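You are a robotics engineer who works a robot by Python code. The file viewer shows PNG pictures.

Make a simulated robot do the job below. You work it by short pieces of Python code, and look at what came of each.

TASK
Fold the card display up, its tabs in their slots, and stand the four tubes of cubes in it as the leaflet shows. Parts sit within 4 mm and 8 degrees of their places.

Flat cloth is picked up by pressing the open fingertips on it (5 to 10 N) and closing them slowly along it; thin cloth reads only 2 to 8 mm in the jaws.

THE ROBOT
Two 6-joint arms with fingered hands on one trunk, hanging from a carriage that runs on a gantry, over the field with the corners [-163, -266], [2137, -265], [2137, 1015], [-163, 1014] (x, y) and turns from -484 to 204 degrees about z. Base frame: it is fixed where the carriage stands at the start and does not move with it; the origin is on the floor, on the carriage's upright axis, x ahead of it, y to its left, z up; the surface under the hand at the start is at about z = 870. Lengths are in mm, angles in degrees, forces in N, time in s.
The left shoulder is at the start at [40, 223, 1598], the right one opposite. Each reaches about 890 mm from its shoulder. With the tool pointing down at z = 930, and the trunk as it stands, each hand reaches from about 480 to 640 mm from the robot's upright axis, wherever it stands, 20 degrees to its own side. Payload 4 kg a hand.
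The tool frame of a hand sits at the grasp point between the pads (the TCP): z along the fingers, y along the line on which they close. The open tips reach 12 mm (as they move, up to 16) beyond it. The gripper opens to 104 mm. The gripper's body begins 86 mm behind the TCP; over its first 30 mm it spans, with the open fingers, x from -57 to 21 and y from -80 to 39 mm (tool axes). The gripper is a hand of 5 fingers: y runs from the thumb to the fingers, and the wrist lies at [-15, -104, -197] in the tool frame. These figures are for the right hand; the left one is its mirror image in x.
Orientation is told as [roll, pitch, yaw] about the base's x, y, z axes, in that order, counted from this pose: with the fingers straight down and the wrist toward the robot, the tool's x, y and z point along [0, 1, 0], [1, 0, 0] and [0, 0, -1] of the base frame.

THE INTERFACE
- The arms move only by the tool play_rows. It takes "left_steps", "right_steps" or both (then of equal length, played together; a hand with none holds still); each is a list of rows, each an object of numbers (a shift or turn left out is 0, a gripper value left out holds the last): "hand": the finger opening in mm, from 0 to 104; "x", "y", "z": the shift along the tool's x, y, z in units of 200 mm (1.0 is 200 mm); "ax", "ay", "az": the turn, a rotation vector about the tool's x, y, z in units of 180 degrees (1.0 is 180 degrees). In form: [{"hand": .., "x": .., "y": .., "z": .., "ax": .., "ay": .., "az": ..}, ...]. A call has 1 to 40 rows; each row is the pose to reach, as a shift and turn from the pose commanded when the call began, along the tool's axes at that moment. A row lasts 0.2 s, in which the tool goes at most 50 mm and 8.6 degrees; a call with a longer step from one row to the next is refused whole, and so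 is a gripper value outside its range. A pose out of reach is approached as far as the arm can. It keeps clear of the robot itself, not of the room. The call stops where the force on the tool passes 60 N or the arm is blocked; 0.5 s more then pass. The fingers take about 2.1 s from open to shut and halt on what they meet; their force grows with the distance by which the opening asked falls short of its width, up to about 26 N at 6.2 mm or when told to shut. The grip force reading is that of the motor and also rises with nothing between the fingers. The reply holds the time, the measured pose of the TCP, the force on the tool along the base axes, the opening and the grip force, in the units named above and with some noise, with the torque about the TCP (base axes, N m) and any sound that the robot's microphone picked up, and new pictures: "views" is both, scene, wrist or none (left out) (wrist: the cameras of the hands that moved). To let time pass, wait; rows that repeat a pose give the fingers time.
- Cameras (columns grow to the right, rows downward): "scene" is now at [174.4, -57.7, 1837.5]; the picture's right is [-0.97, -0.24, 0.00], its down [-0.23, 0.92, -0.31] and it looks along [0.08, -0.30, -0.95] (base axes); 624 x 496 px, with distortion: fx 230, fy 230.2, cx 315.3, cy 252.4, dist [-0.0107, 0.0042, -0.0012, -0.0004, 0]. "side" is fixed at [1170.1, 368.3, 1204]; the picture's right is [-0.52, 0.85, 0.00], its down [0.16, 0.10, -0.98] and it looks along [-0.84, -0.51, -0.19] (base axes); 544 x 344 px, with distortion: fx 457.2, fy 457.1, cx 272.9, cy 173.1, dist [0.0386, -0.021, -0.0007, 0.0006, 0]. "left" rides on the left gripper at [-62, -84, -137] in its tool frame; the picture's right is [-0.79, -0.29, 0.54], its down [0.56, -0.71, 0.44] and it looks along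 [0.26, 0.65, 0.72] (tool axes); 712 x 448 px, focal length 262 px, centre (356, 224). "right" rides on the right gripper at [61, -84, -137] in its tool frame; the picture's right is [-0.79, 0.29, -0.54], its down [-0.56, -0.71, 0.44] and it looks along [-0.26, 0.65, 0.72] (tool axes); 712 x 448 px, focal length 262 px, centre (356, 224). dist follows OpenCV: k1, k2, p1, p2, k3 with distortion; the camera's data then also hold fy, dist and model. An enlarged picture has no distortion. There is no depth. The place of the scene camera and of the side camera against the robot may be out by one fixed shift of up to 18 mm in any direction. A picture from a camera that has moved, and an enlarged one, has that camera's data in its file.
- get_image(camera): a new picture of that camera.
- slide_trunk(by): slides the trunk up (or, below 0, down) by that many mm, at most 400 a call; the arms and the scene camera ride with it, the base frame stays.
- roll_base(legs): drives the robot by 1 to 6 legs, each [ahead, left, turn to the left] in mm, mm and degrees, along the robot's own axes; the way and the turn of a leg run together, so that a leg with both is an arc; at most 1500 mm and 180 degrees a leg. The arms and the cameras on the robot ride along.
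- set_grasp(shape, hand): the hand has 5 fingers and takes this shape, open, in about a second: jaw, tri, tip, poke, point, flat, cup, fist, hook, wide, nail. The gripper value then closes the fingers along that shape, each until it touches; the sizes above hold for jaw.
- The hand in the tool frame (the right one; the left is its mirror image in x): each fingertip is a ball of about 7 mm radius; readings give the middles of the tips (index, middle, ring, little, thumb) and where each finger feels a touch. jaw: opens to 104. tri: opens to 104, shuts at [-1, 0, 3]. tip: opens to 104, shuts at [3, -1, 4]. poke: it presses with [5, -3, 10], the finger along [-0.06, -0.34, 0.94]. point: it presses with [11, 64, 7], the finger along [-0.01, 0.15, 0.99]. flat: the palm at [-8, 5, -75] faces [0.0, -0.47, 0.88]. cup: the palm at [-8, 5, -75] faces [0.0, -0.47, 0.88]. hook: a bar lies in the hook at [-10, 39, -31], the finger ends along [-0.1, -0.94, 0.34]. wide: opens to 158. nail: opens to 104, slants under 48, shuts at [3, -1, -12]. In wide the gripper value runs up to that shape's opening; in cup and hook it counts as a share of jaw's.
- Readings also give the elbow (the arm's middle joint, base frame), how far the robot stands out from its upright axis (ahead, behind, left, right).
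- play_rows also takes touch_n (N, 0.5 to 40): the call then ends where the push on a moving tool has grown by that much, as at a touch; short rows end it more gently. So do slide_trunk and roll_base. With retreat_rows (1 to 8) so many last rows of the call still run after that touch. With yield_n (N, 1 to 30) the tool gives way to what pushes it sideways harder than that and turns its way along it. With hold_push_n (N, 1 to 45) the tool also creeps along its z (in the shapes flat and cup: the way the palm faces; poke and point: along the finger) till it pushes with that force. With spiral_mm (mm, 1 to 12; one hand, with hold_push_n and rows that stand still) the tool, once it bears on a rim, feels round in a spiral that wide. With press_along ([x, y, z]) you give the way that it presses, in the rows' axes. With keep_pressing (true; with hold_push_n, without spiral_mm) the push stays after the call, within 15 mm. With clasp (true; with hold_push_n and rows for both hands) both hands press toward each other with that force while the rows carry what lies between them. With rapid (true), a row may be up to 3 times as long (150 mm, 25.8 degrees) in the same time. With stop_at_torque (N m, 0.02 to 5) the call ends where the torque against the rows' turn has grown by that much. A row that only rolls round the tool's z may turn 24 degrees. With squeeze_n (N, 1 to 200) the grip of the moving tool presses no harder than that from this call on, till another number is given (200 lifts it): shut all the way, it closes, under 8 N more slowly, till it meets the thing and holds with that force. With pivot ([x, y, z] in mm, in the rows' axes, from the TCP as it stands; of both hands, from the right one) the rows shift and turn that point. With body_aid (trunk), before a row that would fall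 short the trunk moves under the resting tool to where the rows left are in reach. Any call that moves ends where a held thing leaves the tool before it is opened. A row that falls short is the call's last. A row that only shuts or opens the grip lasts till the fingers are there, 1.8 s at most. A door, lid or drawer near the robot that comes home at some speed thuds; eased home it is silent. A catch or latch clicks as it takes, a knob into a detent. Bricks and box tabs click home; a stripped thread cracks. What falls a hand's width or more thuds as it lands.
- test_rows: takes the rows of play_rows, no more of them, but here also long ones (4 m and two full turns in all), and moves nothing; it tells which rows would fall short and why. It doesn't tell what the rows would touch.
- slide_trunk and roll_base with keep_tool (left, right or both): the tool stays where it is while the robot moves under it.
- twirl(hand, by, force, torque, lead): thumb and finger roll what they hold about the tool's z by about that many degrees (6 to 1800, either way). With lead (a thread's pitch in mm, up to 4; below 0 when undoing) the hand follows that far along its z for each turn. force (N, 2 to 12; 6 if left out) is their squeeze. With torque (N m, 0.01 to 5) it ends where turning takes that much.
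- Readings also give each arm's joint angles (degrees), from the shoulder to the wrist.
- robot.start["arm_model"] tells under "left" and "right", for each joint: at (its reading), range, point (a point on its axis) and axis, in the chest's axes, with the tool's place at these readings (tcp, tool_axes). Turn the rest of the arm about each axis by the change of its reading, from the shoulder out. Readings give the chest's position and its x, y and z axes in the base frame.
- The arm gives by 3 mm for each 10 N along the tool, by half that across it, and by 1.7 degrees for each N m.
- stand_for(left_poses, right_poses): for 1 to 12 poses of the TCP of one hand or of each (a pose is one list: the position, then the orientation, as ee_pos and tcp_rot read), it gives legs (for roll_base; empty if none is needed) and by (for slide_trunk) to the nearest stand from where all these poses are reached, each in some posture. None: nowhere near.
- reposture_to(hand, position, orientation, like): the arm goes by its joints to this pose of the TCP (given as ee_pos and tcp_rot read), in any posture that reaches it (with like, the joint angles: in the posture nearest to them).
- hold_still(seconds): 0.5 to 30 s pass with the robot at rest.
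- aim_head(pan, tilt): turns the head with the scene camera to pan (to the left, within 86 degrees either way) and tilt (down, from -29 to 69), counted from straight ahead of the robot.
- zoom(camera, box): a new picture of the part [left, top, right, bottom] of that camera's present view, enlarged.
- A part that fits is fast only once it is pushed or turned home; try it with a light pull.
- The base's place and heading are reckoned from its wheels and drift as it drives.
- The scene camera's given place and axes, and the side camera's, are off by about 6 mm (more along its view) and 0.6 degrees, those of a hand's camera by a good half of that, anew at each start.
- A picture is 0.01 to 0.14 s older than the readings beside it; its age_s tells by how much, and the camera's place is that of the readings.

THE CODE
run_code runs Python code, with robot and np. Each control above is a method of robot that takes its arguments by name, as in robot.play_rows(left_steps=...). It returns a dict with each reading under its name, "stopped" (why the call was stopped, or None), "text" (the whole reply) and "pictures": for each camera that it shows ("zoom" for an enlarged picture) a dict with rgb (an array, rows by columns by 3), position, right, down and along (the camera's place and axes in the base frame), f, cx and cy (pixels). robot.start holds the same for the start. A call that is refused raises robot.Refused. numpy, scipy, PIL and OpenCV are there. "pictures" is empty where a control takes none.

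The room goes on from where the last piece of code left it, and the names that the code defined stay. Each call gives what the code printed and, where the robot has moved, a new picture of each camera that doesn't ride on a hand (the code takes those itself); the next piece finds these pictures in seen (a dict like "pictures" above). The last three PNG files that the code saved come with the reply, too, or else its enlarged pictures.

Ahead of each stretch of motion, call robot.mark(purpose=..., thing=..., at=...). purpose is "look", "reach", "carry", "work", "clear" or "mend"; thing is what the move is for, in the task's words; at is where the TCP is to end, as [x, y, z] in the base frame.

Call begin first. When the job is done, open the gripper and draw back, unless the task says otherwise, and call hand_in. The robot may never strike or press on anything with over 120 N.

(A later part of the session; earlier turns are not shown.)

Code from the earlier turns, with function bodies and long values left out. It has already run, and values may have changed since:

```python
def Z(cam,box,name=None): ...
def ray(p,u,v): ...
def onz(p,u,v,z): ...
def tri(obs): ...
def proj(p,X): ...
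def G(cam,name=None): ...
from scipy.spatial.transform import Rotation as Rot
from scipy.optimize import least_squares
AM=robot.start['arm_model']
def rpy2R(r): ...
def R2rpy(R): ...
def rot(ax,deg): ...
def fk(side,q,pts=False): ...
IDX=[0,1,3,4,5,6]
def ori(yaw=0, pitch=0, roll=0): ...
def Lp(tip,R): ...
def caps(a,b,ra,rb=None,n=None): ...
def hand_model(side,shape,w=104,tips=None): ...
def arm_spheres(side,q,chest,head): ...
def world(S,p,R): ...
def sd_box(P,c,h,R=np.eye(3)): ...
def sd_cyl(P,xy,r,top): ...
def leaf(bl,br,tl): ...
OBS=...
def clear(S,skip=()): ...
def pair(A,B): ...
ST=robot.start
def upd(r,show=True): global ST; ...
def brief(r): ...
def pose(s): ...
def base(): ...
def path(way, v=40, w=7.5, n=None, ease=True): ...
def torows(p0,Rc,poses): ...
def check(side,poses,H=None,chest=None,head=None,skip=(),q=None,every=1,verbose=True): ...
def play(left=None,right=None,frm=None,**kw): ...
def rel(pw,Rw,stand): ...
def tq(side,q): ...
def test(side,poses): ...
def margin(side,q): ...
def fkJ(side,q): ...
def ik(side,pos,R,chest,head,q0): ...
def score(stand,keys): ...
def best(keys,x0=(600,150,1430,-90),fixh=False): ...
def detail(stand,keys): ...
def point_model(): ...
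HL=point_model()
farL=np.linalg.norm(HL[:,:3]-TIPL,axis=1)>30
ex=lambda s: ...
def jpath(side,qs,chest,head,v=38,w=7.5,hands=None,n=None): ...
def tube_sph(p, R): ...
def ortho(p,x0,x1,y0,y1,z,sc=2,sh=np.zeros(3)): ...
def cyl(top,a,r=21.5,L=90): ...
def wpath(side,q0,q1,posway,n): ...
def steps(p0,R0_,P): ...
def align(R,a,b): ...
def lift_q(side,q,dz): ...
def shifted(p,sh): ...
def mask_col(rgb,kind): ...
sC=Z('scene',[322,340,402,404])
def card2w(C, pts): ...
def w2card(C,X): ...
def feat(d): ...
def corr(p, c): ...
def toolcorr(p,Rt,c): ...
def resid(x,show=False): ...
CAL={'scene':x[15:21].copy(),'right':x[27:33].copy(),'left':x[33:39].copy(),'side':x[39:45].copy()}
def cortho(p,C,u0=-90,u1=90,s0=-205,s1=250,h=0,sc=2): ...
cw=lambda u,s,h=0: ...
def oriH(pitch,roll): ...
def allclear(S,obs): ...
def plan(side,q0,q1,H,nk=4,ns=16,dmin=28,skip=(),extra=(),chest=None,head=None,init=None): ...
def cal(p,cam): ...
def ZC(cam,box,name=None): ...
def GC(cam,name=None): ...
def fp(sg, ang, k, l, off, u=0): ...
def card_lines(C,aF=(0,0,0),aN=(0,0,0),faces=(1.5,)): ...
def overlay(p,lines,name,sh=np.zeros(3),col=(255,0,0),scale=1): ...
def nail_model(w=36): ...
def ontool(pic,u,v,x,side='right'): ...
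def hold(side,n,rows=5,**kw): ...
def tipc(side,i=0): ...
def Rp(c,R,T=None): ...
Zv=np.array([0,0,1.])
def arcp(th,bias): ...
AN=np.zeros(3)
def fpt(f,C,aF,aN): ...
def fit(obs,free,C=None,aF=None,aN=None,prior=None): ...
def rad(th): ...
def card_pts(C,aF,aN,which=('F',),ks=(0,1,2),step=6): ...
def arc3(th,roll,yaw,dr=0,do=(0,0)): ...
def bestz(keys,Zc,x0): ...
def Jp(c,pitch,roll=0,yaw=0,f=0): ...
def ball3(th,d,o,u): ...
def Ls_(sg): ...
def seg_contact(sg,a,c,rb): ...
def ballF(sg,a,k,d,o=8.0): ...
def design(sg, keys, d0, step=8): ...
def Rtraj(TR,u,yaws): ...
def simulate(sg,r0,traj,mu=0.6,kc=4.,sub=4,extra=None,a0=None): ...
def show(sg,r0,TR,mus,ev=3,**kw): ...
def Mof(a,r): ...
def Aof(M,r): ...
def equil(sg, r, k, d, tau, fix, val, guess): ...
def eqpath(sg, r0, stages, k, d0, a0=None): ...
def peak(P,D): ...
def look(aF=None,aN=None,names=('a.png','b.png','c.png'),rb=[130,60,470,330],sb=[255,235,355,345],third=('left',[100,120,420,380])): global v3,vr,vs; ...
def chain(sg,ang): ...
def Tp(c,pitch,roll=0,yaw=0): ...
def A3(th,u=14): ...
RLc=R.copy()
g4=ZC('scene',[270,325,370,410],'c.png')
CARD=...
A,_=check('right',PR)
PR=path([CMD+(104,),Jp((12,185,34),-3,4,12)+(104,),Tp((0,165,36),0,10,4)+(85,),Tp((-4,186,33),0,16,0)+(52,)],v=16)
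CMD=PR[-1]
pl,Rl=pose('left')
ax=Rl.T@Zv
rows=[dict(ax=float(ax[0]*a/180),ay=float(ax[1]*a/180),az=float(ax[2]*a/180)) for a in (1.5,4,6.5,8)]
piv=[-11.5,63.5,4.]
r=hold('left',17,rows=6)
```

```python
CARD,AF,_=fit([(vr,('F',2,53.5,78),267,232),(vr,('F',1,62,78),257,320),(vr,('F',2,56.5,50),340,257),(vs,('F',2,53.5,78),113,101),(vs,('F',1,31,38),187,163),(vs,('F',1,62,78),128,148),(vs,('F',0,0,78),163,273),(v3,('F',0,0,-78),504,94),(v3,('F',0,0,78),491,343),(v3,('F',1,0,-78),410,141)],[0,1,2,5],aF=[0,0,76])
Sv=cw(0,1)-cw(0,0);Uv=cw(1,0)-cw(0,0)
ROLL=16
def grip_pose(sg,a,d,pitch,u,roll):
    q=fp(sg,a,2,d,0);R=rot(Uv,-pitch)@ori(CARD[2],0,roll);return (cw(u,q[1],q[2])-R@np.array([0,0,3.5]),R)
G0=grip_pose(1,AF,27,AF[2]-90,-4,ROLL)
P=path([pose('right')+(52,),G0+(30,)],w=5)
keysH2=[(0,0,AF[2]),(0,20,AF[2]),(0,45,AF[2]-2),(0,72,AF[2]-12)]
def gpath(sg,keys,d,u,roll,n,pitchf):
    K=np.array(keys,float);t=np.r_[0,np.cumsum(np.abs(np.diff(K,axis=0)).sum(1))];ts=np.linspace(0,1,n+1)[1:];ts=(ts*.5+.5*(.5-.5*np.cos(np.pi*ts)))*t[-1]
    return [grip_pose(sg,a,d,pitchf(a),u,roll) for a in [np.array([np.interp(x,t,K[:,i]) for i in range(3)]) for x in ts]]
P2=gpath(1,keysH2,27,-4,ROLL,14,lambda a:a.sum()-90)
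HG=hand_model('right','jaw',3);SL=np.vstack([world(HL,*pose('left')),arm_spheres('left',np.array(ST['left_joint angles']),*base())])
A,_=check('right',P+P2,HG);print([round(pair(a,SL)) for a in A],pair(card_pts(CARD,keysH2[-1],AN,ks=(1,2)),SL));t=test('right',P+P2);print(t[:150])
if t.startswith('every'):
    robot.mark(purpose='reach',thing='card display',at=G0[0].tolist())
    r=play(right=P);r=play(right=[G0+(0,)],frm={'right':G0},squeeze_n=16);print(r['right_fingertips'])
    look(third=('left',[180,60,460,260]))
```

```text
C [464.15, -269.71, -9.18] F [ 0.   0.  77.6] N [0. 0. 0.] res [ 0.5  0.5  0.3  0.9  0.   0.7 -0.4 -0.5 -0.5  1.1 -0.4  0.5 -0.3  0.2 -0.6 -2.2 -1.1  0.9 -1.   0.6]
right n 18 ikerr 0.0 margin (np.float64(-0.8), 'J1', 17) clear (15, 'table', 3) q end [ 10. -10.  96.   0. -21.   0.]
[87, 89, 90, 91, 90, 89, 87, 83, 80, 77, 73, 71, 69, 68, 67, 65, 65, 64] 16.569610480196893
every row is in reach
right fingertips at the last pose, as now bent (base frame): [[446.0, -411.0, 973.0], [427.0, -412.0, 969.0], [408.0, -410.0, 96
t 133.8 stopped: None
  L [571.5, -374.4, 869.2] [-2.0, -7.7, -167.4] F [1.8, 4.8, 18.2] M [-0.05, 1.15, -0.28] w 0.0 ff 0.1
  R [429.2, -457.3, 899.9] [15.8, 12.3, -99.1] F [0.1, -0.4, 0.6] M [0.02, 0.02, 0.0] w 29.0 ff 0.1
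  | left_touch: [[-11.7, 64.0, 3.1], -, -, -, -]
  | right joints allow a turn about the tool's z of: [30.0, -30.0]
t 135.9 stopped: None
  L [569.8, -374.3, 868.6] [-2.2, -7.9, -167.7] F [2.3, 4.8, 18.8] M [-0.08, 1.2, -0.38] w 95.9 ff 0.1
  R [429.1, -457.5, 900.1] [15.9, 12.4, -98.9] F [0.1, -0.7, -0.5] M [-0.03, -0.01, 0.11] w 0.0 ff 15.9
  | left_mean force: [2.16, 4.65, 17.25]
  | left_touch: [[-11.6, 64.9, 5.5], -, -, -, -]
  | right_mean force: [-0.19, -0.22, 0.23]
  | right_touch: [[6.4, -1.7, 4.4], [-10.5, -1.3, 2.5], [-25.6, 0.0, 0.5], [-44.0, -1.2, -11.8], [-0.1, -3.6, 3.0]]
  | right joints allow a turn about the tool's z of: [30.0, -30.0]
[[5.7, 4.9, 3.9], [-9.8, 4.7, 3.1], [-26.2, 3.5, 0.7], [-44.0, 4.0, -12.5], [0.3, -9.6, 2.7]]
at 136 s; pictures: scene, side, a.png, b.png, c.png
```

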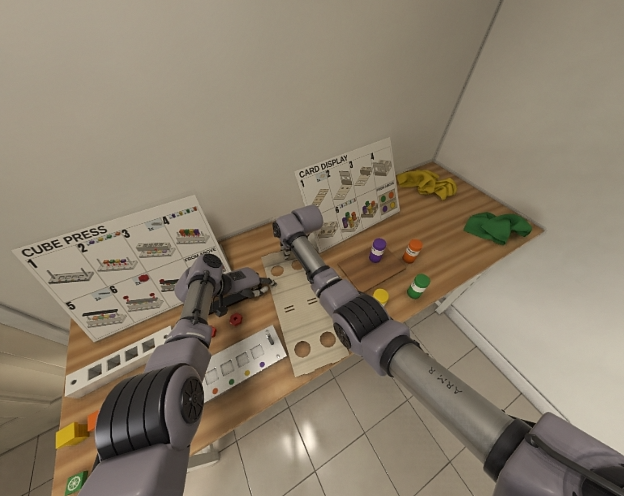

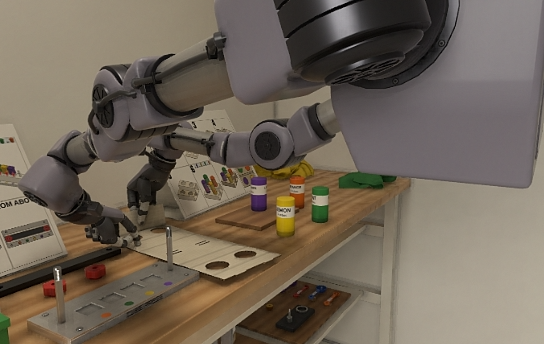

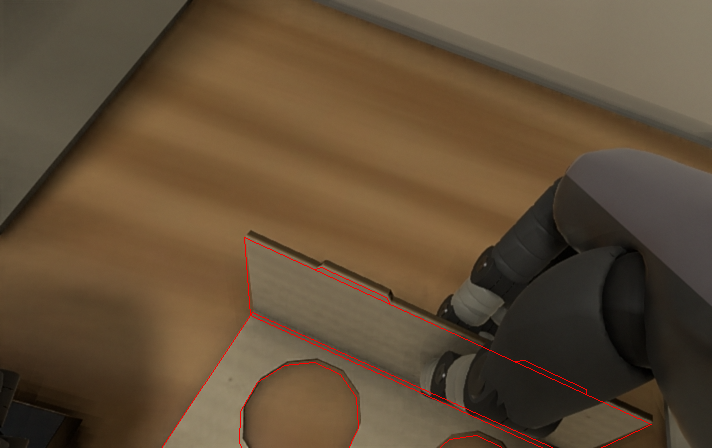

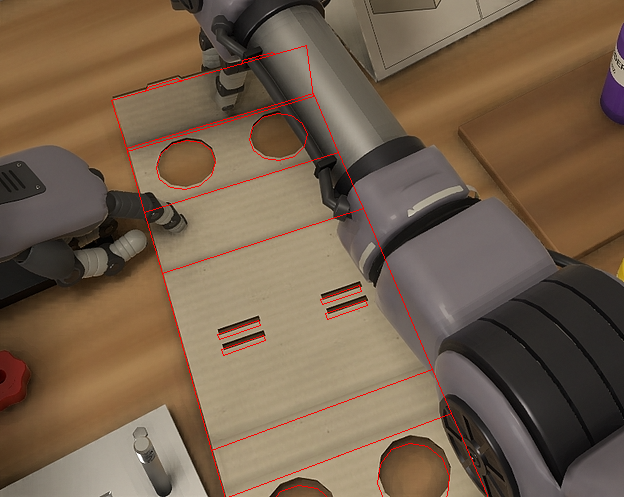

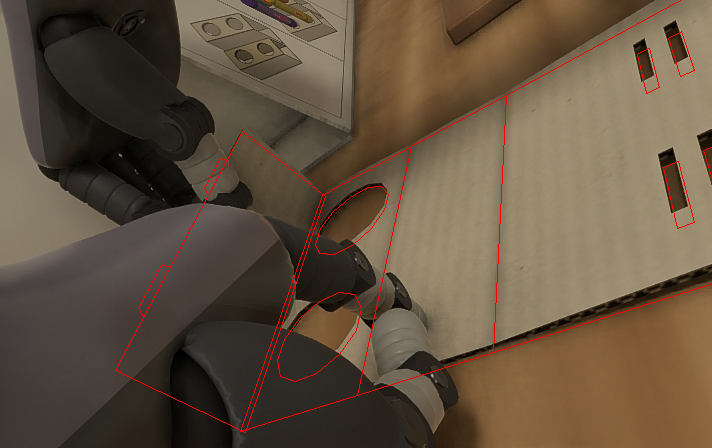

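```python
robot.mark(purpose='work',thing='card display',at=P2[-1][0].tolist())
print(steps(*G0,P2))
r=play(right=P2+[P2[-1]]*3,frm={'right':G0});CMD=P2[-1];print(r['right_joint angles'])
look(keysH2[-1],third=('left',[100,20,420,260]))
```

```text
(np.float64(9.146461095853306), np.float64(6.53620781855185))
t 139.8 stopped: None
  L [569.9, -375.0, 867.8] [-2.0, -8.1, -167.3] F [1.9, 3.9, 17.1] M [-0.02, 1.12, -0.26] w 95.9 ff 0.1
  R [439.4, -388.2, 949.8] [15.3, -47.9, -98.5] F [-2.5, -1.4, 0.2] M [-0.04, 0.12, 0.04] w 0.0 ff 15.5
  | left_mean force: [1.6, 3.5, 16.61]
  | left_touch: [[-11.4, 65.2, 5.1], -, -, -, -]
  | right_mean force: [-2.74, -1.55, 0.24]
  | right_touch: [[6.3, 0.5, 5.4], [-10.0, -0.3, 3.0], [-25.9, -1.1, 1.1], [-44.1, -1.5, -11.4], [0.2, -3.3, 3.1]]
  | right joints allow a turn about the tool's z of: [0.0, -170.0]
[10.7, -10.4, 0.0, 96.0, 0.9, -21.1, -0.9]
at 140 s; pictures: scene, side, a.png, b.png, c.png
```

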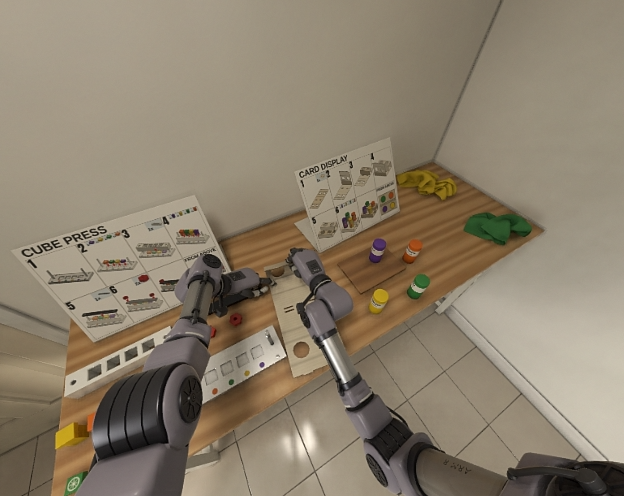

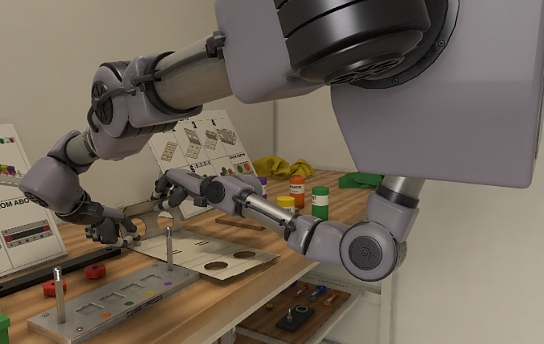

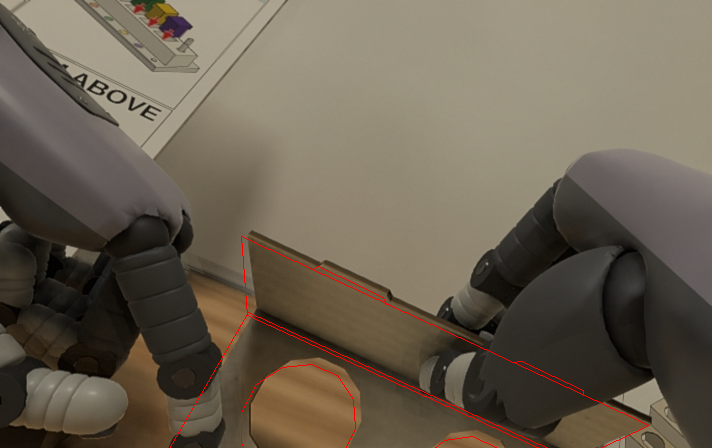

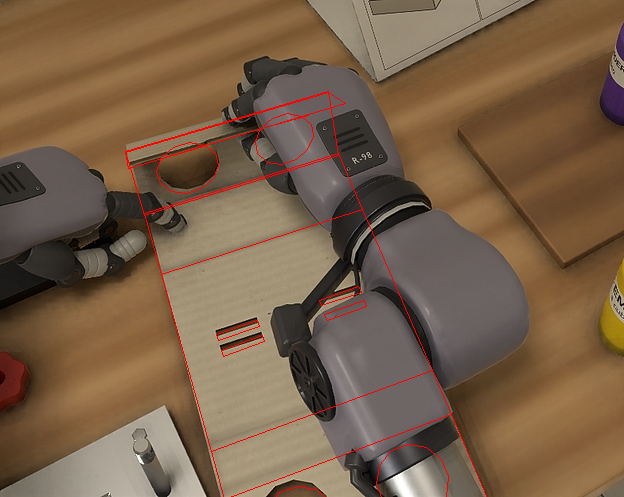

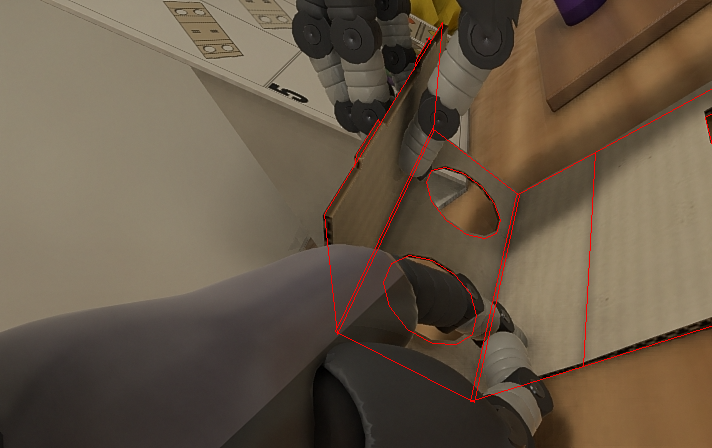

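```python
print('edge',onz(g4,0,470,870),onz(g4,390,226,870),onz(corr(sC,CAL['scene']),300,478,870),onz(corr(sC,CAL['scene']),620,243,870))
Cold=CARD.copy()
def setC(C):
    global CARD,Sv,Uv
    CARD=np.array(C,float);Sv=cw(0,1)-cw(0,0);Uv=cw(1,0)-cw(0,0)
setC((422,-245,0))
for ly,lp,ls in ((-100,8,-30),(-90,8,-30),(-110,8,-40)):
    Rl=ori(ly,lp,-1);Lq=(Lp(cw(62,ls,4),Rl),Rl);S=world(HL,*Lq)[farL]
    print(ly,lp,{k:round(float((f(S[:,:3])-S[:,3]).min())) for k,f in OBS.items() if (f(S[:,:3])-S[:,3]).min()<45})
    K={'right':[grip_pose(1,(0,38,77),27,25,-4,16),grip_pose(1,(45,28,67),27,50,-4,16),Jp((0,160,60),-15,0,8),Jp((0,90,105),-5,0,12),Jp((0,35,64),0,0,14)],'left':[Lq]}
    bestz(K,1279,(590,320))
    for X,Y in ((580,300),(600,300),(600,320),(580,320)): print('   ',X,Y,score((X,Y,1279,-89.3),K).round())
setC(Cold)
```

```text
edge [660.5 -76.2 870. ] [463.8 -75.1 870. ] [489.3 -73.  870. ] [325.6 -73.6 870. ]
-100 8 {'table': 21, 'post1': 14, 'plate': 14}
    (array([606., 364.]), -90, array([15.,  9., 18., 13.,  7.,  5.]))
    580 300 [ 7.  2. 13.  4. -2. -4.]
    600 300 [10.  5. 15.  8.  2. -5.]
    600 320 [11.  6. 17.  9.  4. -2.]
    580 320 [ 9.  3. 15.  6. -0. -0.]
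-90 8 {'table': 21, 'post1': -3, 'plate': 11}
    (array([576., 392.]), -90, array([16.,  6.,  5., 12.,  5.,  7.]))
    580 300 [ 7.  2. 13.  4. -2. -8.]
    600 300 [ 10.   5.  15.   8.   2. -10.]
    600 320 [11.  6. 17.  9.  4. -7.]
    580 320 [ 9.  3. 15.  6. -0. -5.]
-110 8 {'table': 21, 'post1': 20, 'plate': 14}
    (array([684., 335.]), -100, array([15., 10., 10., 12.,  7.,  5.]))
    580 300 [ 7.  2. 13.  4. -2. -1.]
    600 300 [10.  5. 15.  8.  2. -2.]
    600 320 [11.  6. 17.  9.  4.  2.]
    580 320 [ 9.  3. 15.  6. -0.  3.]
at 140 s; pictures: none, as the robot has not moved
```

```python
Pun=gpath(1,[keysH2[-1],(0,41,76)],27,-4,ROLL,5,lambda a:a.sum()-90)
Cnew=np.array([422,-245,0.]);DB=np.array([-19,87,0.])
pl,_=pose('left');Rcmd=rot([0,0,1],2.6)@RLc;pcmd=pl-[0,0,7]
setC(Cnew);RL=ori(-104,8,-1);Lhov=(Lp(cw(62,-30,24),RL)-DB,RL);Gn=grip_pose(1,(1,41,76),27,28,-4,ROLL);setC(Cold)
Llift=[(pcmd+[0,0,z],Rcmd) for z in (4,10,20,28)]
PL=path([Llift[-1],Lhov],v=25);PR=path([Pun[-1],Gn],n=len(PL),v=12)
PL=path([Llift[-1],Lhov],n=len(PR),v=25)
A,_=check('right',Pun+PR,HG);B,_=check('left',Llift+PL,HL,q=np.array([60,-17,0,25,35,-70,-72.]));print([round(pair(a,b)) for a,b in zip(A[len(Pun):],B[4:])],len(PL))
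t=robot.test_rows(left_steps=torows(pcmd,Rcmd,Llift+PL),right_steps=torows(*CMD[:2],[Pun[-1]]*4+PR))['text'];print(t[:200])
if t.startswith('every'):
    robot.mark(purpose='work',thing='card display',at=Gn[0].tolist())
    r=play(right=Pun,frm={'right':CMD[:2]})
    r=play(left=Llift+PL,right=[Pun[-1]]*4+PR,frm={'left':(pcmd,Rcmd),'right':Pun[-1]});CMD=Gn
    setC(Cnew);AF=np.array([1,41,76.])
    look(third=('side',[120,195,300,295]),sb=[270,250,390,380])
```

```text
right n 10 ikerr 0.1 margin (np.float64(-0.3), 'J1', 0) clear (55, 'table', 4) q end [ 20.  -0.  96.  15. -51.   0.]
left n 9 ikerr 2.4 margin (np.float64(2.8), 'J2', 8) clear (-3, 'table', 0) q end [ 66. -19.  17.  38. -84. -91.]
[69, 76, 85, 94, 94] 5
left hand would fall short: row 3, 4, 5 (row 3: joint 3 at its end (1 is at the shoulder); short by 10.0 mm and 0.0 degrees; another posture of the arm reaches the last pose; with body_aid the robot l
at 140 s; pictures: scene, side
```

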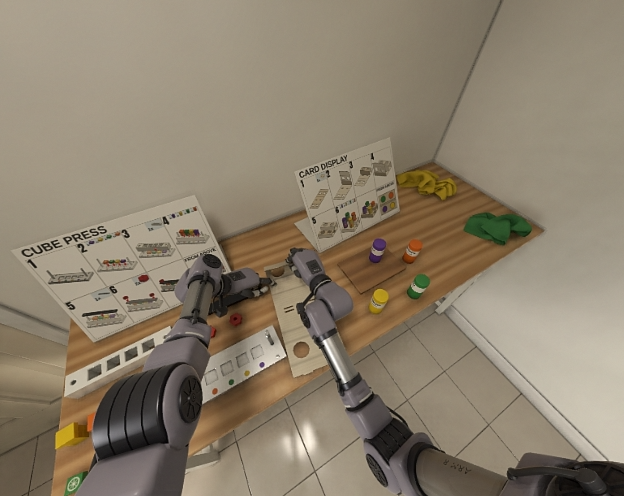

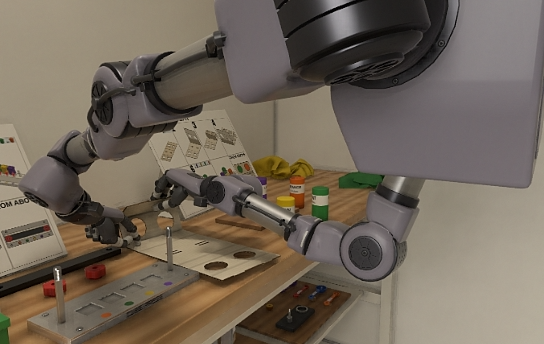

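```python
ch,h=base();qL=np.array(ST['left_joint angles']);print(qL)
C_=rot([0,0,1],h);T0,R0_=fk('left',qL);T0=C_@T0+ch;R0_=C_@R0_;pm,Rm=pose('left');print(T0-pm,np.degrees(Rot.from_matrix(R0_@Rm.T).as_rotvec()))
# wrist reach against elbow angle
for j4 in (2,5,8,11,14,18,25):
    q=qL.copy();q[3]=j4;PP=fk('left',q,True)[2];print(j4,round(np.linalg.norm(PP[5]-PP[1]),2),end='; ')
def ikfix(side,pos,R,j4,q0):
    # pose with the elbow angle fixed: height and orientation kept, the reach left free
    q=np.array(q0,float);q[3]=j4;I=[0,1,4,5,6]
    def f(x):
        q[I]=x;T,RR=fk(side,q);T=C_@T+ch;RR=C_@RR;d=T-pos;return np.r_[d[0],d[2],d[1]*0.001,200*Rot.from_matrix(RR@R.T).as_rotvec()]
    s=least_squares(f,q[I]);q[I]=s.x;T,RR=fk(side,q);return q.copy(),C_@T+ch
for seq in ([(4,3),(10,4),(18,7),(26,11),(32,16),(36,22),(38,28)],[(4,3),(10,3),(20,3),(28,11),(32,25)]):
    PLx=[];q=qL
    for dz,j4 in seq:
        q,T=ikfix('left',T0+[0,0,dz-7],R0_,j4,q);PLx.append((pcmd+(T-T0)+[0,0,7],Rcmd))
    print('\n',np.array([a[0]-pcmd for a in PLx]).round(1).T)
    print(robot.test_rows(left_steps=torows(pcmd,Rcmd,PLx+[Lhov]))['text'][:220])
```

```text
[ 71.  -17.3   0.    3.4  40.6 -60.3 -78.2]
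[ 1.9 -0.6 -0.7] [ 0.1 -0.   0.1]
2 657.68; 5 659.86; 8 661.58; 11 662.86; 14 663.69; 18 664.09; 25 662.86; 
 [[  0.   -0.   -0.   -0.   -0.   -0.   -0. ]
 [  1.5  -1.6  -6.5 -11.1 -14.1 -14.6 -12.3]
 [  4.   10.   18.   26.   32.   36.   38. ]]
every row is in reach
left fingertips at the last pose, as now bent (base frame): [[504.0, -299.0, 896.0], [575.0, -339.0, 942.0], [575.0, -355.0, 947.0], [572.0, -371.0, 950.0], [540.0, -302.0, 918.0]]

 [[  0.   -0.   -0.   -0.   -0. ]
 [  1.5  -0.8  -4.5 -11.8 -12.1]
 [  4.   10.   20.   28.   32. ]]
every row is in reach
left fingertips at the last pose, as now bent (base frame): [[504.0, -299.0, 896.0], [575.0, -339.0, 942.0], [575.0, -355.0, 947.0], [572.0, -371.0, 950.0], [540.0, -302.0, 918.0]]
at 140 s; pictures: scene, side
```

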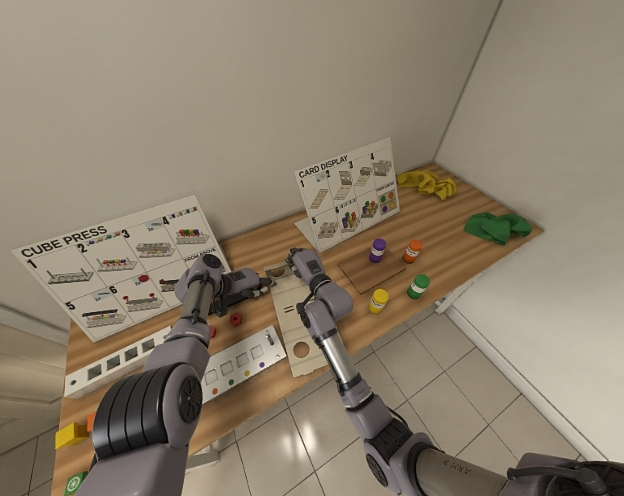

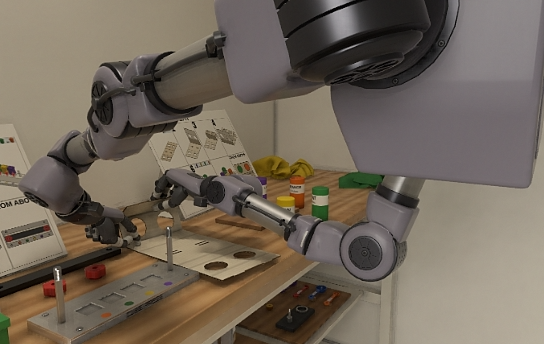

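```python
def margin(side,q):
    rg=np.array(AM[side]['range'])[IDX].copy(); x=q[IDX]
    rg[1,0]=np.interp(q[0],[10,25,40,50],[-10,-12.5,-18.5,-23]); rg[2,0]=27
    return np.minimum(x-rg[:,0],rg[:,1]-x)
setC(Cnew)
for ly,lp,ls in ((-100,8,-30),(-104,8,-35),(-108,9,-40)):
    Rl=ori(ly,lp,-1);Lq=(Lp(cw(62,ls,4),Rl),Rl);S=world(HL,*Lq)[farL]
    K={'right':[grip_pose(1,(0,38,77),27,25,-4,16),grip_pose(1,(45,28,67),27,50,-4,16),Jp((-5,160,60),-15,0,10),Jp((-5,90,105),-5,0,15),Jp((-5,35,64),0,0,20)],'left':[Lq,(Lq[0]+[0,0,20],Rl)]}
    print(ly,clear(S))
    for X,Y in ((580,330),(600,330),(585,345),(600,345)): print('   ',X,Y,score((X,Y,1279,-89.3),K).round())
setC(Cold)
```

```text
-100 (14, 'plate')
    580 330 [10.  4. 17.  9.  5.  1.  1.]
    600 330 [12.  7. 19. 13.  9.  0. -0.]
    585 345 [12.  5. 17. 11.  7.  4.  3.]
    600 345 [14.  8. 19. 14.  9.  3.  2.]
-104 (14, 'plate')
    580 330 [10.  4. 17.  9.  5.  3.  2.]
    600 330 [12.  7. 19. 13.  9.  2.  1.]
    585 345 [12.  5. 17. 11.  7.  4.  4.]
    600 345 [14.  8. 19. 14.  9.  3.  3.]
-108 (12, 'plate')
    580 330 [10.  4. 17.  9.  5.  4.  4.]
    600 330 [12.  7. 19. 13.  9.  3.  2.]
    585 345 [12.  5. 17. 11.  7. -1.  4.]
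    600 345 [ 14.   8.  19.  14.   9. -20.   3.]
at 140 s; pictures: none, as the robot has not moved
```

```python
DB=np.array([582-ch[0],338-ch[1],0.])
setC(Cnew);RL=ori(-104,8,-1);Lhov=(Lp(cw(62,-35,26),RL)-DB,RL);setC(Cold)
Llift=[];q=qL
for dz,j4 in [(4,3),(10,4),(18,7),(26,12),(32,18),(36,25),(38,32)]:
    q,T=ikfix('left',T0+[0,0,dz-7],R0_,j4,q);Llift.append((pcmd+(T-T0)+[0,0,7],Rcmd))
PL=path([Llift[-1],Lhov],v=25);PR=path([Pun[-1],Gn],n=len(PL),v=12);PL=path([Llift[-1],Lhov],n=len(PR),v=25)
A,_=check('right',PR,HG);B,_=check('left',PL,HL,q=q);print([round(pair(a,b)) for a,b in zip(A,B)],len(PL))
t=robot.test_rows(left_steps=torows(pcmd,Rcmd,Llift+PL),right_steps=torows(*CMD[:2],[Pun[-1]]*7+PR))['text'];print(t[:200])
if t.startswith('every'):
    robot.mark(purpose='work',thing='card display',at=Gn[0].tolist())
    r=play(right=Pun,frm={'right':CMD[:2]})
    r=play(left=Llift+PL,right=[Pun[-1]]*7+PR,frm={'left':(pcmd,Rcmd),'right':Pun[-1]});CMD=Gn;print(r['left_joint angles'])
    setC(Cnew);AF=np.array([1,41,76.])
    look(third=('side',[120,195,300,295]),sb=[270,250,390,380])
```

```text
right n 5 ikerr 0.1 margin (np.float64(5.4), 'J1', 0) clear (56, 'table', 0) q end [ 20.  -0.  96.  15. -51.   0.]
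left n 5 ikerr 0.2 margin (np.float64(3.4), 'J1', 4) clear (25, 'table', 3) q end [ 50. -20.  49.  33. -99. -84.]
[69, 83, 98, 104, 107] 5
left hand would fall short: row 8, 9, 10, 11, 12 (row 8: joint 3 at its end (1 is at the shoulder); short by 12.0 mm and 4.0 degrees; another posture of the arm reaches the last pose; with body_aid th
at 140 s; pictures: scene, side
```

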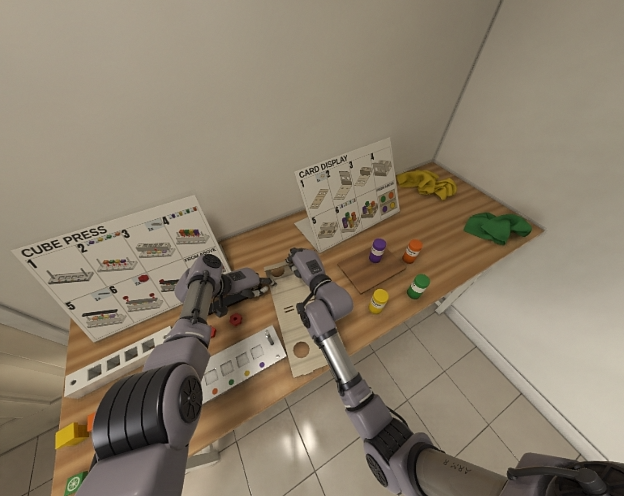

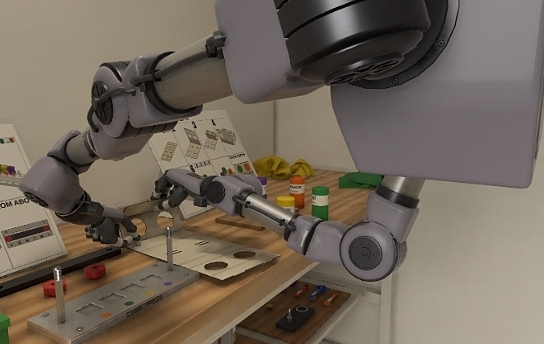

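```python
for ov in (0,2,4,6,9):
    Lx=Llift[:4]+[(Llift[4][0]+[0,-ov,0],Rcmd),(Llift[5][0]+[0,-ov,0],Rcmd),(Llift[5][0]+[0,3,0],Rcmd),(Llift[5][0]+[0,12,0],Rcmd)]
    print(ov,robot.test_rows(left_steps=torows(pcmd,Rcmd,Lx+PL))['text'][:130].replace('\n',' '))
```

```text
0 left hand would fall short: row 8, 9, 10, 11, 12, 13 (row 8: joint 3 at its end (1 is at the shoulder); short by 9.0 mm and 0.0 de
2 every row is in reach left fingertips at the last pose, as now bent (base frame): [[524.0, -276.0, 898.0], [594.0, -315.0, 944.0],
4 left hand would fall short: row 5 (row 5: the arm is stretched; short by 5.0 mm and 0.0 degrees; another posture of the arm reache
6 left hand would fall short: row 5, 6 (row 5: the arm is stretched; short by 7.0 mm and 0.0 degrees; another posture of the arm rea
9 left hand would fall short: row 5, 6 (row 5: the arm is stretched; short by 10.0 mm and 0.0 degrees; another posture of the arm re
at 140 s; pictures: scene, side
```

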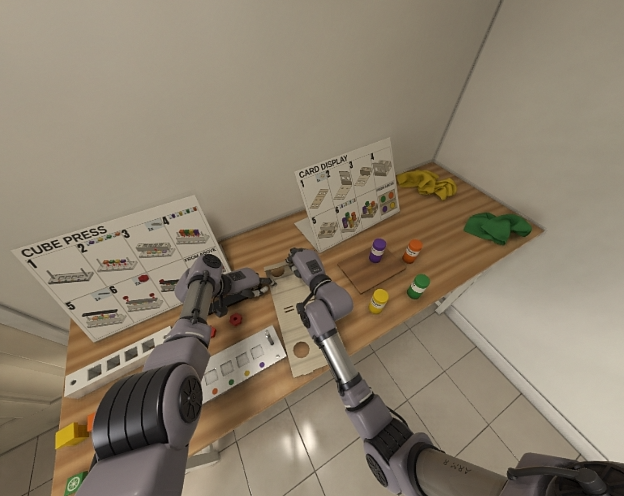

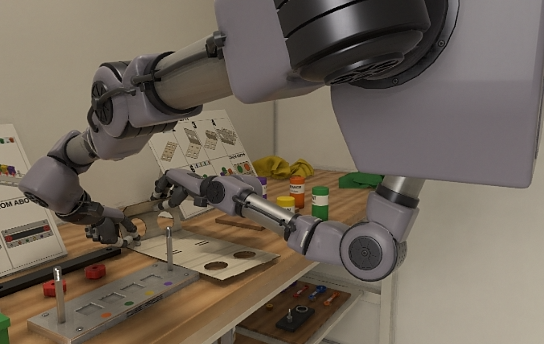

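```python
robot.mark(purpose='work',thing='card display',at=Gn[0].tolist())
r=play(right=Pun,frm={'right':CMD[:2]})
for ov in (2,1.5,2.5,1,3):
    Lx=Llift[:4]+[(Llift[4][0]+[0,-ov,0],Rcmd),(Llift[5][0]+[0,-ov,0],Rcmd),(Llift[5][0]+[0,3,0],Rcmd),(Llift[5][0]+[0,12,0],Rcmd)]
    PL=path([Lx[-1],Lhov],n=len(PR),v=25)
    t=robot.test_rows(left_steps=torows(pcmd,Rcmd,Lx+PL))['text']
    if t.startswith('every'): break
print(ov,t[:60])
if t.startswith('every'):
    r=play(left=Lx+PL,right=[Pun[-1]]*8+PR,frm={'left':(pcmd,Rcmd),'right':Pun[-1]});CMD=Gn;print(r['left_joint angles'])
    setC(Cnew);AF=np.array([1,41,76.])
    look(third=('side',[120,195,300,295]),sb=[270,250,390,380])
```

```text
t 141.2 stopped: None
  L [570.0, -375.3, 868.0] [-2.0, -8.2, -167.2] F [3.1, 2.7, 17.0] M [-0.03, 1.12, -0.22] w 0.0 ff 0.0
  R [434.4, -422.0, 939.0] [15.5, -27.4, -98.9] F [-3.4, 0.1, 0.0] M [-0.01, 0.03, 0.13] w 0.0 ff 16.0
  | left_touch: [[-11.6, 63.3, 5.3], -, -, -, -]
  | right_touch: [[5.4, -0.8, 4.9], [-9.5, -0.5, 3.4], [-26.0, -1.5, 1.5], [-44.7, -0.7, -12.9], [0.3, -3.5, 3.0]]
  | right joints allow a turn about the tool's z of: [30.0, -170.0]
2 every row is in reach
left fingertips at the last pose, as n
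t 144.5 stopped: None
  L [581.9, -300.7, 888.4] [-1.1, -8.1, 167.2] F [-0.9, 0.1, -0.7] M [0.01, 0.01, 0.0] w 0.0 ff 0.0
  R [416.1, -397.5, 939.8] [15.8, -28.2, -90.0] F [0.8, -0.5, -0.2] M [0.01, 0.01, -0.05] w 0.0 ff 15.7
  | right_touch: [[6.9, 1.4, 5.6], [-9.0, -0.8, 1.5], [-25.6, -3.8, -1.6], -, [-0.1, -2.4, 3.5]]
  | left joints allow a turn about the tool's z of: [10.0, -10.0]
  | right joints allow a turn about the tool's z of: [170.0, -170.0]
[48.6, -19.4, 0.0, 50.3, 32.8, -99.1, -82.7]
at 145 s; pictures: scene, side, a.png, b.png, c.png
```

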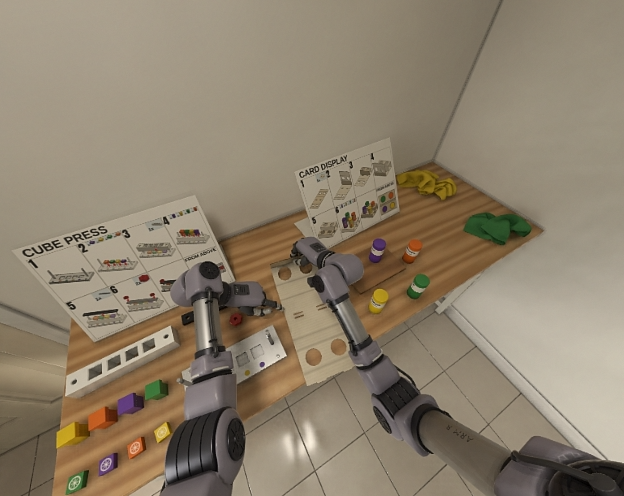

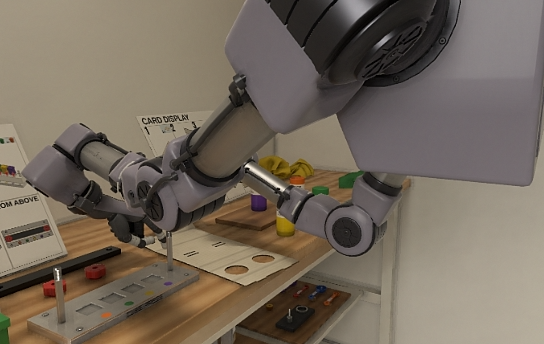

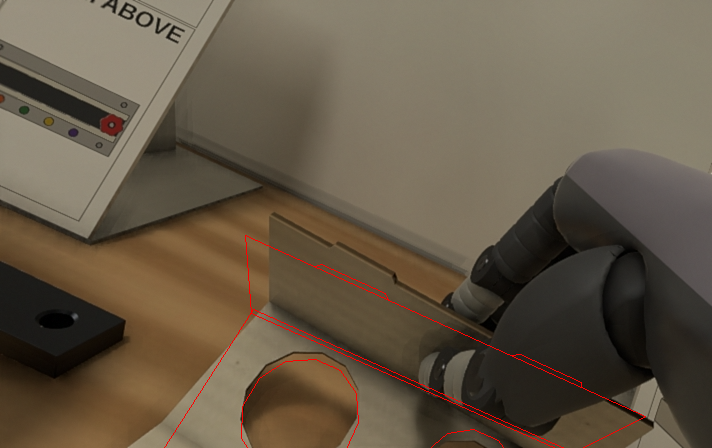

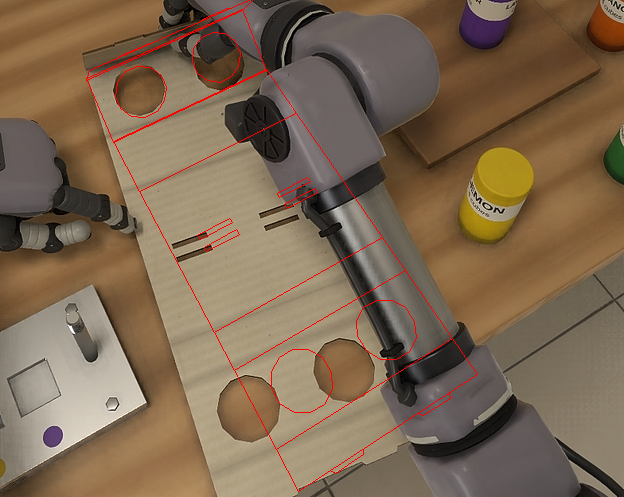

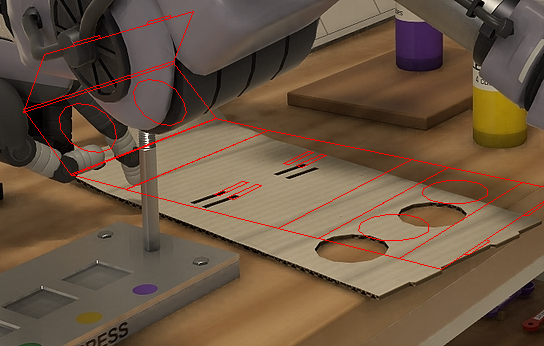

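```python
C_f,AF,_=fit([(vs,('N',1,31,38),248,408),(vs,('N',1,31,-38),344,370),(vs,('B',38,6),189,241),(vs,('B',38,-6),193,253),(vs,('F',1,31,38),141,90),(vs,('F',2,53.5,78),83,55),(vr,('F',2,53.5,78),270,215),(vr,('F',1,62,78),270,301),(vr,('F',1,0,78),163,422),(v3,('N',1,31,38),352,250),(v3,('N',1,31,-38),432,216),(v3,('N',2,30.5,78),377,294)],[0,1,2,3,4,5],C=[443,-243,-7])
setC(C_f);print(w2card(CARD,CMD[0]+CMD[1]@[0,0,3.5]),fp(1,AF,2,27,0))
def about(pose_,pt,axis,deg):
    M=rot(axis,deg);return (pt+M@(pose_[0]-pt),M@pose_[1])
print(rot(Uv,-30)@Sv)
Lq=(Lp(cw(45,-35,4),RL),RL)
K={'right':[CMD,about(CMD,cw(0,67.6,-1.5),Uv,-24),Jp((-10,160,60),-15,0,14),Jp((-10,90,105),-5,0,20),Jp((-10,35,64),0,0,24)],'left':[Lq]}
print(clear(world(HL,*Lq)[farL]))
for X,Y in ((582,338),(600,338),(590,345)): print(X,Y,score((X,Y,1279,-89.3),K).round())
```

```text
C [446.1, -240.22, -8.91] F [ 8.  28.3 75.6] N [0. 0. 0.] res [ 0.1  0.2 -0.4 -0.1  0.7 -0.2  1.2  0.7 -1.5 -1.  -0.7  0.1 -0.2 -0.1  0.6 -0.2  0.3  1.2 -0.8 -0.3 -0.2 -0.8  0.4  2.3]
[ -2.9 163.2  64.8] [  0.  162.   67.9]
[-0.1 -0.9  0.5]
(9, 'plate')
582 338 [10.  4. 17.  7. -0.  5.]
600 338 [12.  7. 19. 10.  3.  4.]
590 345 [11.  5. 18.  9.  2.  5.]
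at 145 s; pictures: none, as the robot has not moved
```

```python
robot.mark(purpose='reach',thing='card display',at=Lp(cw(57,-35,4),RL).tolist())
r=upd(robot.roll_base(legs=[[-70,-18,0]],keep_tool='right'));print(r['robot x, y, heading'],r['chest position'],tipc('left'))
p,R=pose('left');RLc=R.copy();tg=Lp(cw(58,-35,5),R)
Pd=[(np.r_[p[:2]+(tg[:2]-p[:2])*min(1,d/10),p[2]-d],R) for d in (4,9,13,16,18,20,22,24,26)]
fin=Lp(card2w(Cnew,[58,-35,4])[0],R);print(tg,fin)
t=test('left',Pd+[(fin,R)]);print(t[:100])
if t.startswith('every'):
    r=play(left=Pd,touch_n=3);print(tipc('left'))
    p,R=pose('left');dv=np.r_[(fin-tg)[:2],0]
    robot.mark(purpose='work',thing='card display',at=fin.tolist())
    r=play(left=[(p+dv*f,R) for f in (0,.1,.3,.55,.8,1,1)],hold_push_n=5,press_along=[float(v) for v in R.T@-Zv])
    setC(Cnew);look(third=('side',[120,195,300,295]),sb=[270,240,390,370])
```

```text
t 146.7 stopped: None
  L [564.3, -231.1, 887.3] [-1.1, -8.1, 167.3] F [1.2, 0.7, -0.5] M [-0.01, -0.02, 0.04] w 0.0 ff 0.1
  R [418.0, -398.1, 938.5] [15.9, -28.1, -89.8] F [0.9, -0.2, 0.6] M [-0.02, 0.02, -0.01] w 0.0 ff 15.9
  | right_touch: [[6.6, 0.6, 5.0], [-9.0, -0.8, 2.1], [-24.9, -2.9, -0.6], -, [-0.4, -3.0, 2.9]]
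[605.5, 341.3, -89.1] [602.4, 341.3, 1278.3] [ 53.4 -42.2  23.4]
[ 567.2 -239.2  868.8] [ 538.4 -234.5  867.8]
every row is in reach
left fingertips at the last pose, as now bent (base frame): [[480.0, -209.0, 8
t 149.0 stopped: stopped in row 8 (left hand): the force on the tool changed by as much as was asked; the commanded pose now lies on the row's line, as far along as the tool got
  L [567.5, -237.5, 868.6] [-1.3, -8.2, 167.1] F [-0.6, 0.4, 2.1] M [0.04, 0.09, -0.04] w 95.7 ff 0.0
  R [417.5, -397.7, 938.5] [15.8, -28.1, -89.8] F [-0.1, -0.3, 0.6] M [0.01, 0.02, -0.01] w 0.0 ff 16.0
  | left_touch: [[-11.0, 63.5, 4.7], -, -, -, -]
  | right_touch: [[6.1, 0.7, 5.3], [-10.0, -0.9, 2.3], [-26.4, -2.0, -0.2], -, [0.6, -3.3, 2.5]]
  | left joints allow a turn about the tool's z of: [0.0, -10.0]
  | stopped in row 8 (left hand): the force on the tool changed by as much as was asked; the commanded pose now lies on the row's line, as far along as the tool got
[ 57.2 -38.    6.6]
t 150.9 stopped: None
  L [539.3, -234.4, 868.2] [-1.3, -8.5, 166.9] F [2.5, -0.5, 3.6] M [0.07, 0.17, -0.06] w 95.7 ff 0.1
  R [417.5, -398.3, 938.9] [15.9, -28.2, -89.6] F [-1.1, -1.8, 1.7] M [0.0, 0.0, 0.16] w 0.0 ff 16.2
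  | left_touch: [[-10.6, 62.0, 4.8], -, -, -, -]
  | right_touch: [[6.5, -1.8, 4.7], [-9.9, -0.1, 3.4], [-25.9, 0.2, 0.6], [-44.7, 0.9, -12.7], [-0.5, -3.1, 3.5]]
  | left joints allow a turn about the tool's z of: [0.0, 0.0]
at 151 s; pictures: scene, side, a.png, b.png, c.png
```

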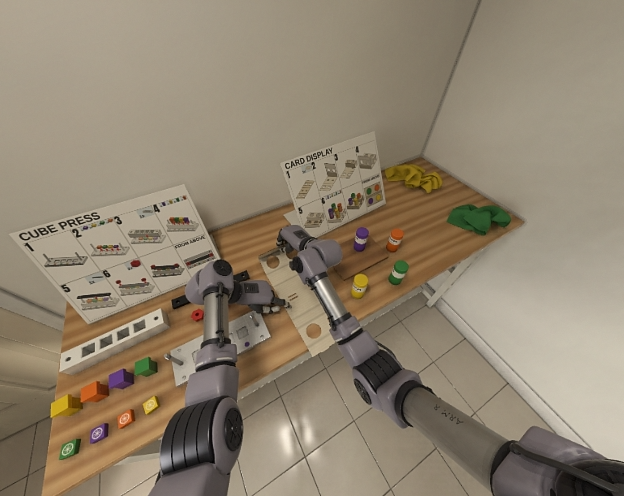

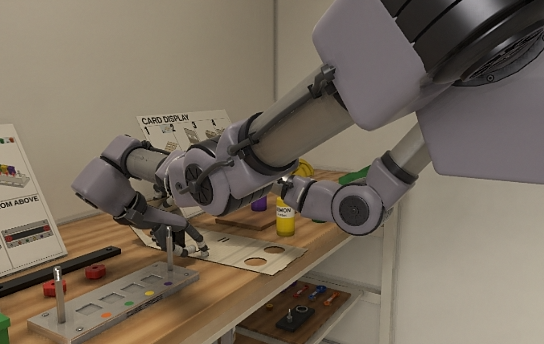

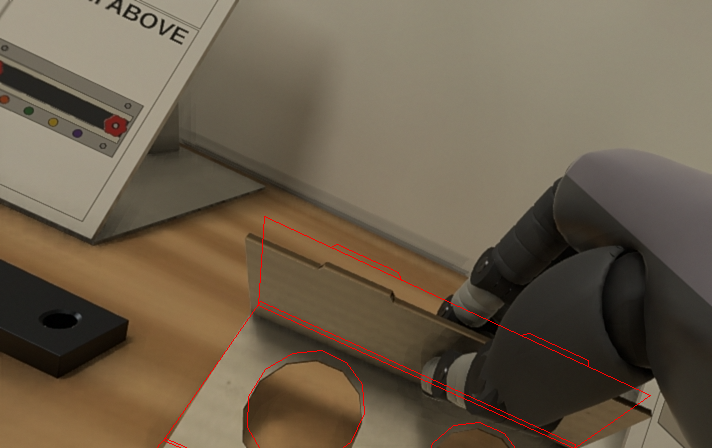

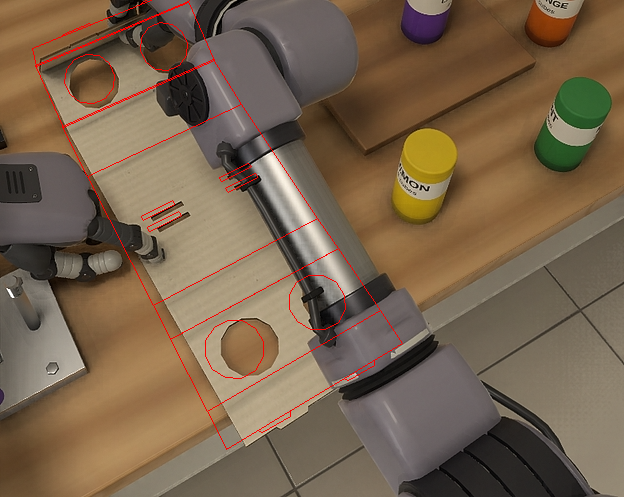

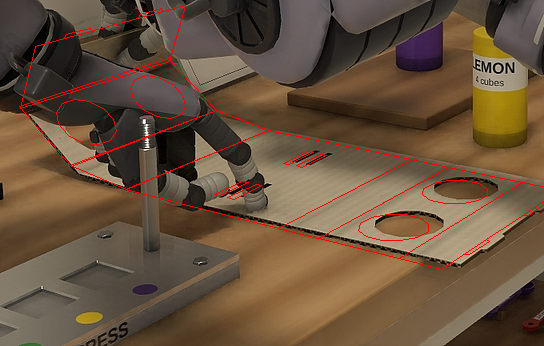

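```python
r=hold('left',16,rows=5);print(r['left_joint angles'])
look(third=('side',[120,195,300,295]),sb=[270,240,390,370])
```

```text
t 152.4 stopped: None
  L [538.4, -235.4, 863.3] [-1.3, -9.6, 166.9] F [5.7, 1.4, 14.5] M [0.37, 0.89, -0.24] w 0.1 ff 0.0
  R [418.6, -398.8, 939.3] [15.9, -28.2, -89.5] F [-1.7, -0.7, 0.1] M [-0.04, 0.02, 0.17] w 0.0 ff 16.0
  | left_mean force: [5.29, 0.62, 11.15]
  | left_touch: [[-11.9, 65.8, 2.9], -, -, -, -]
  | right_mean force: [-1.56, -0.83, 0.59]
  | right_touch: [[5.6, -1.8, 4.3], [-10.0, 0.3, 3.3], [-25.9, -0.3, 1.8], [-43.7, 0.5, -11.9], [0.3, -4.5, 3.0]]
  | left joints allow a turn about the tool's z of: [0.0, 0.0]
[54.3, -19.8, 0.0, 34.3, 35.3, -89.5, -87.5]
at 152 s; pictures: scene, side, a.png, b.png, c.png
```

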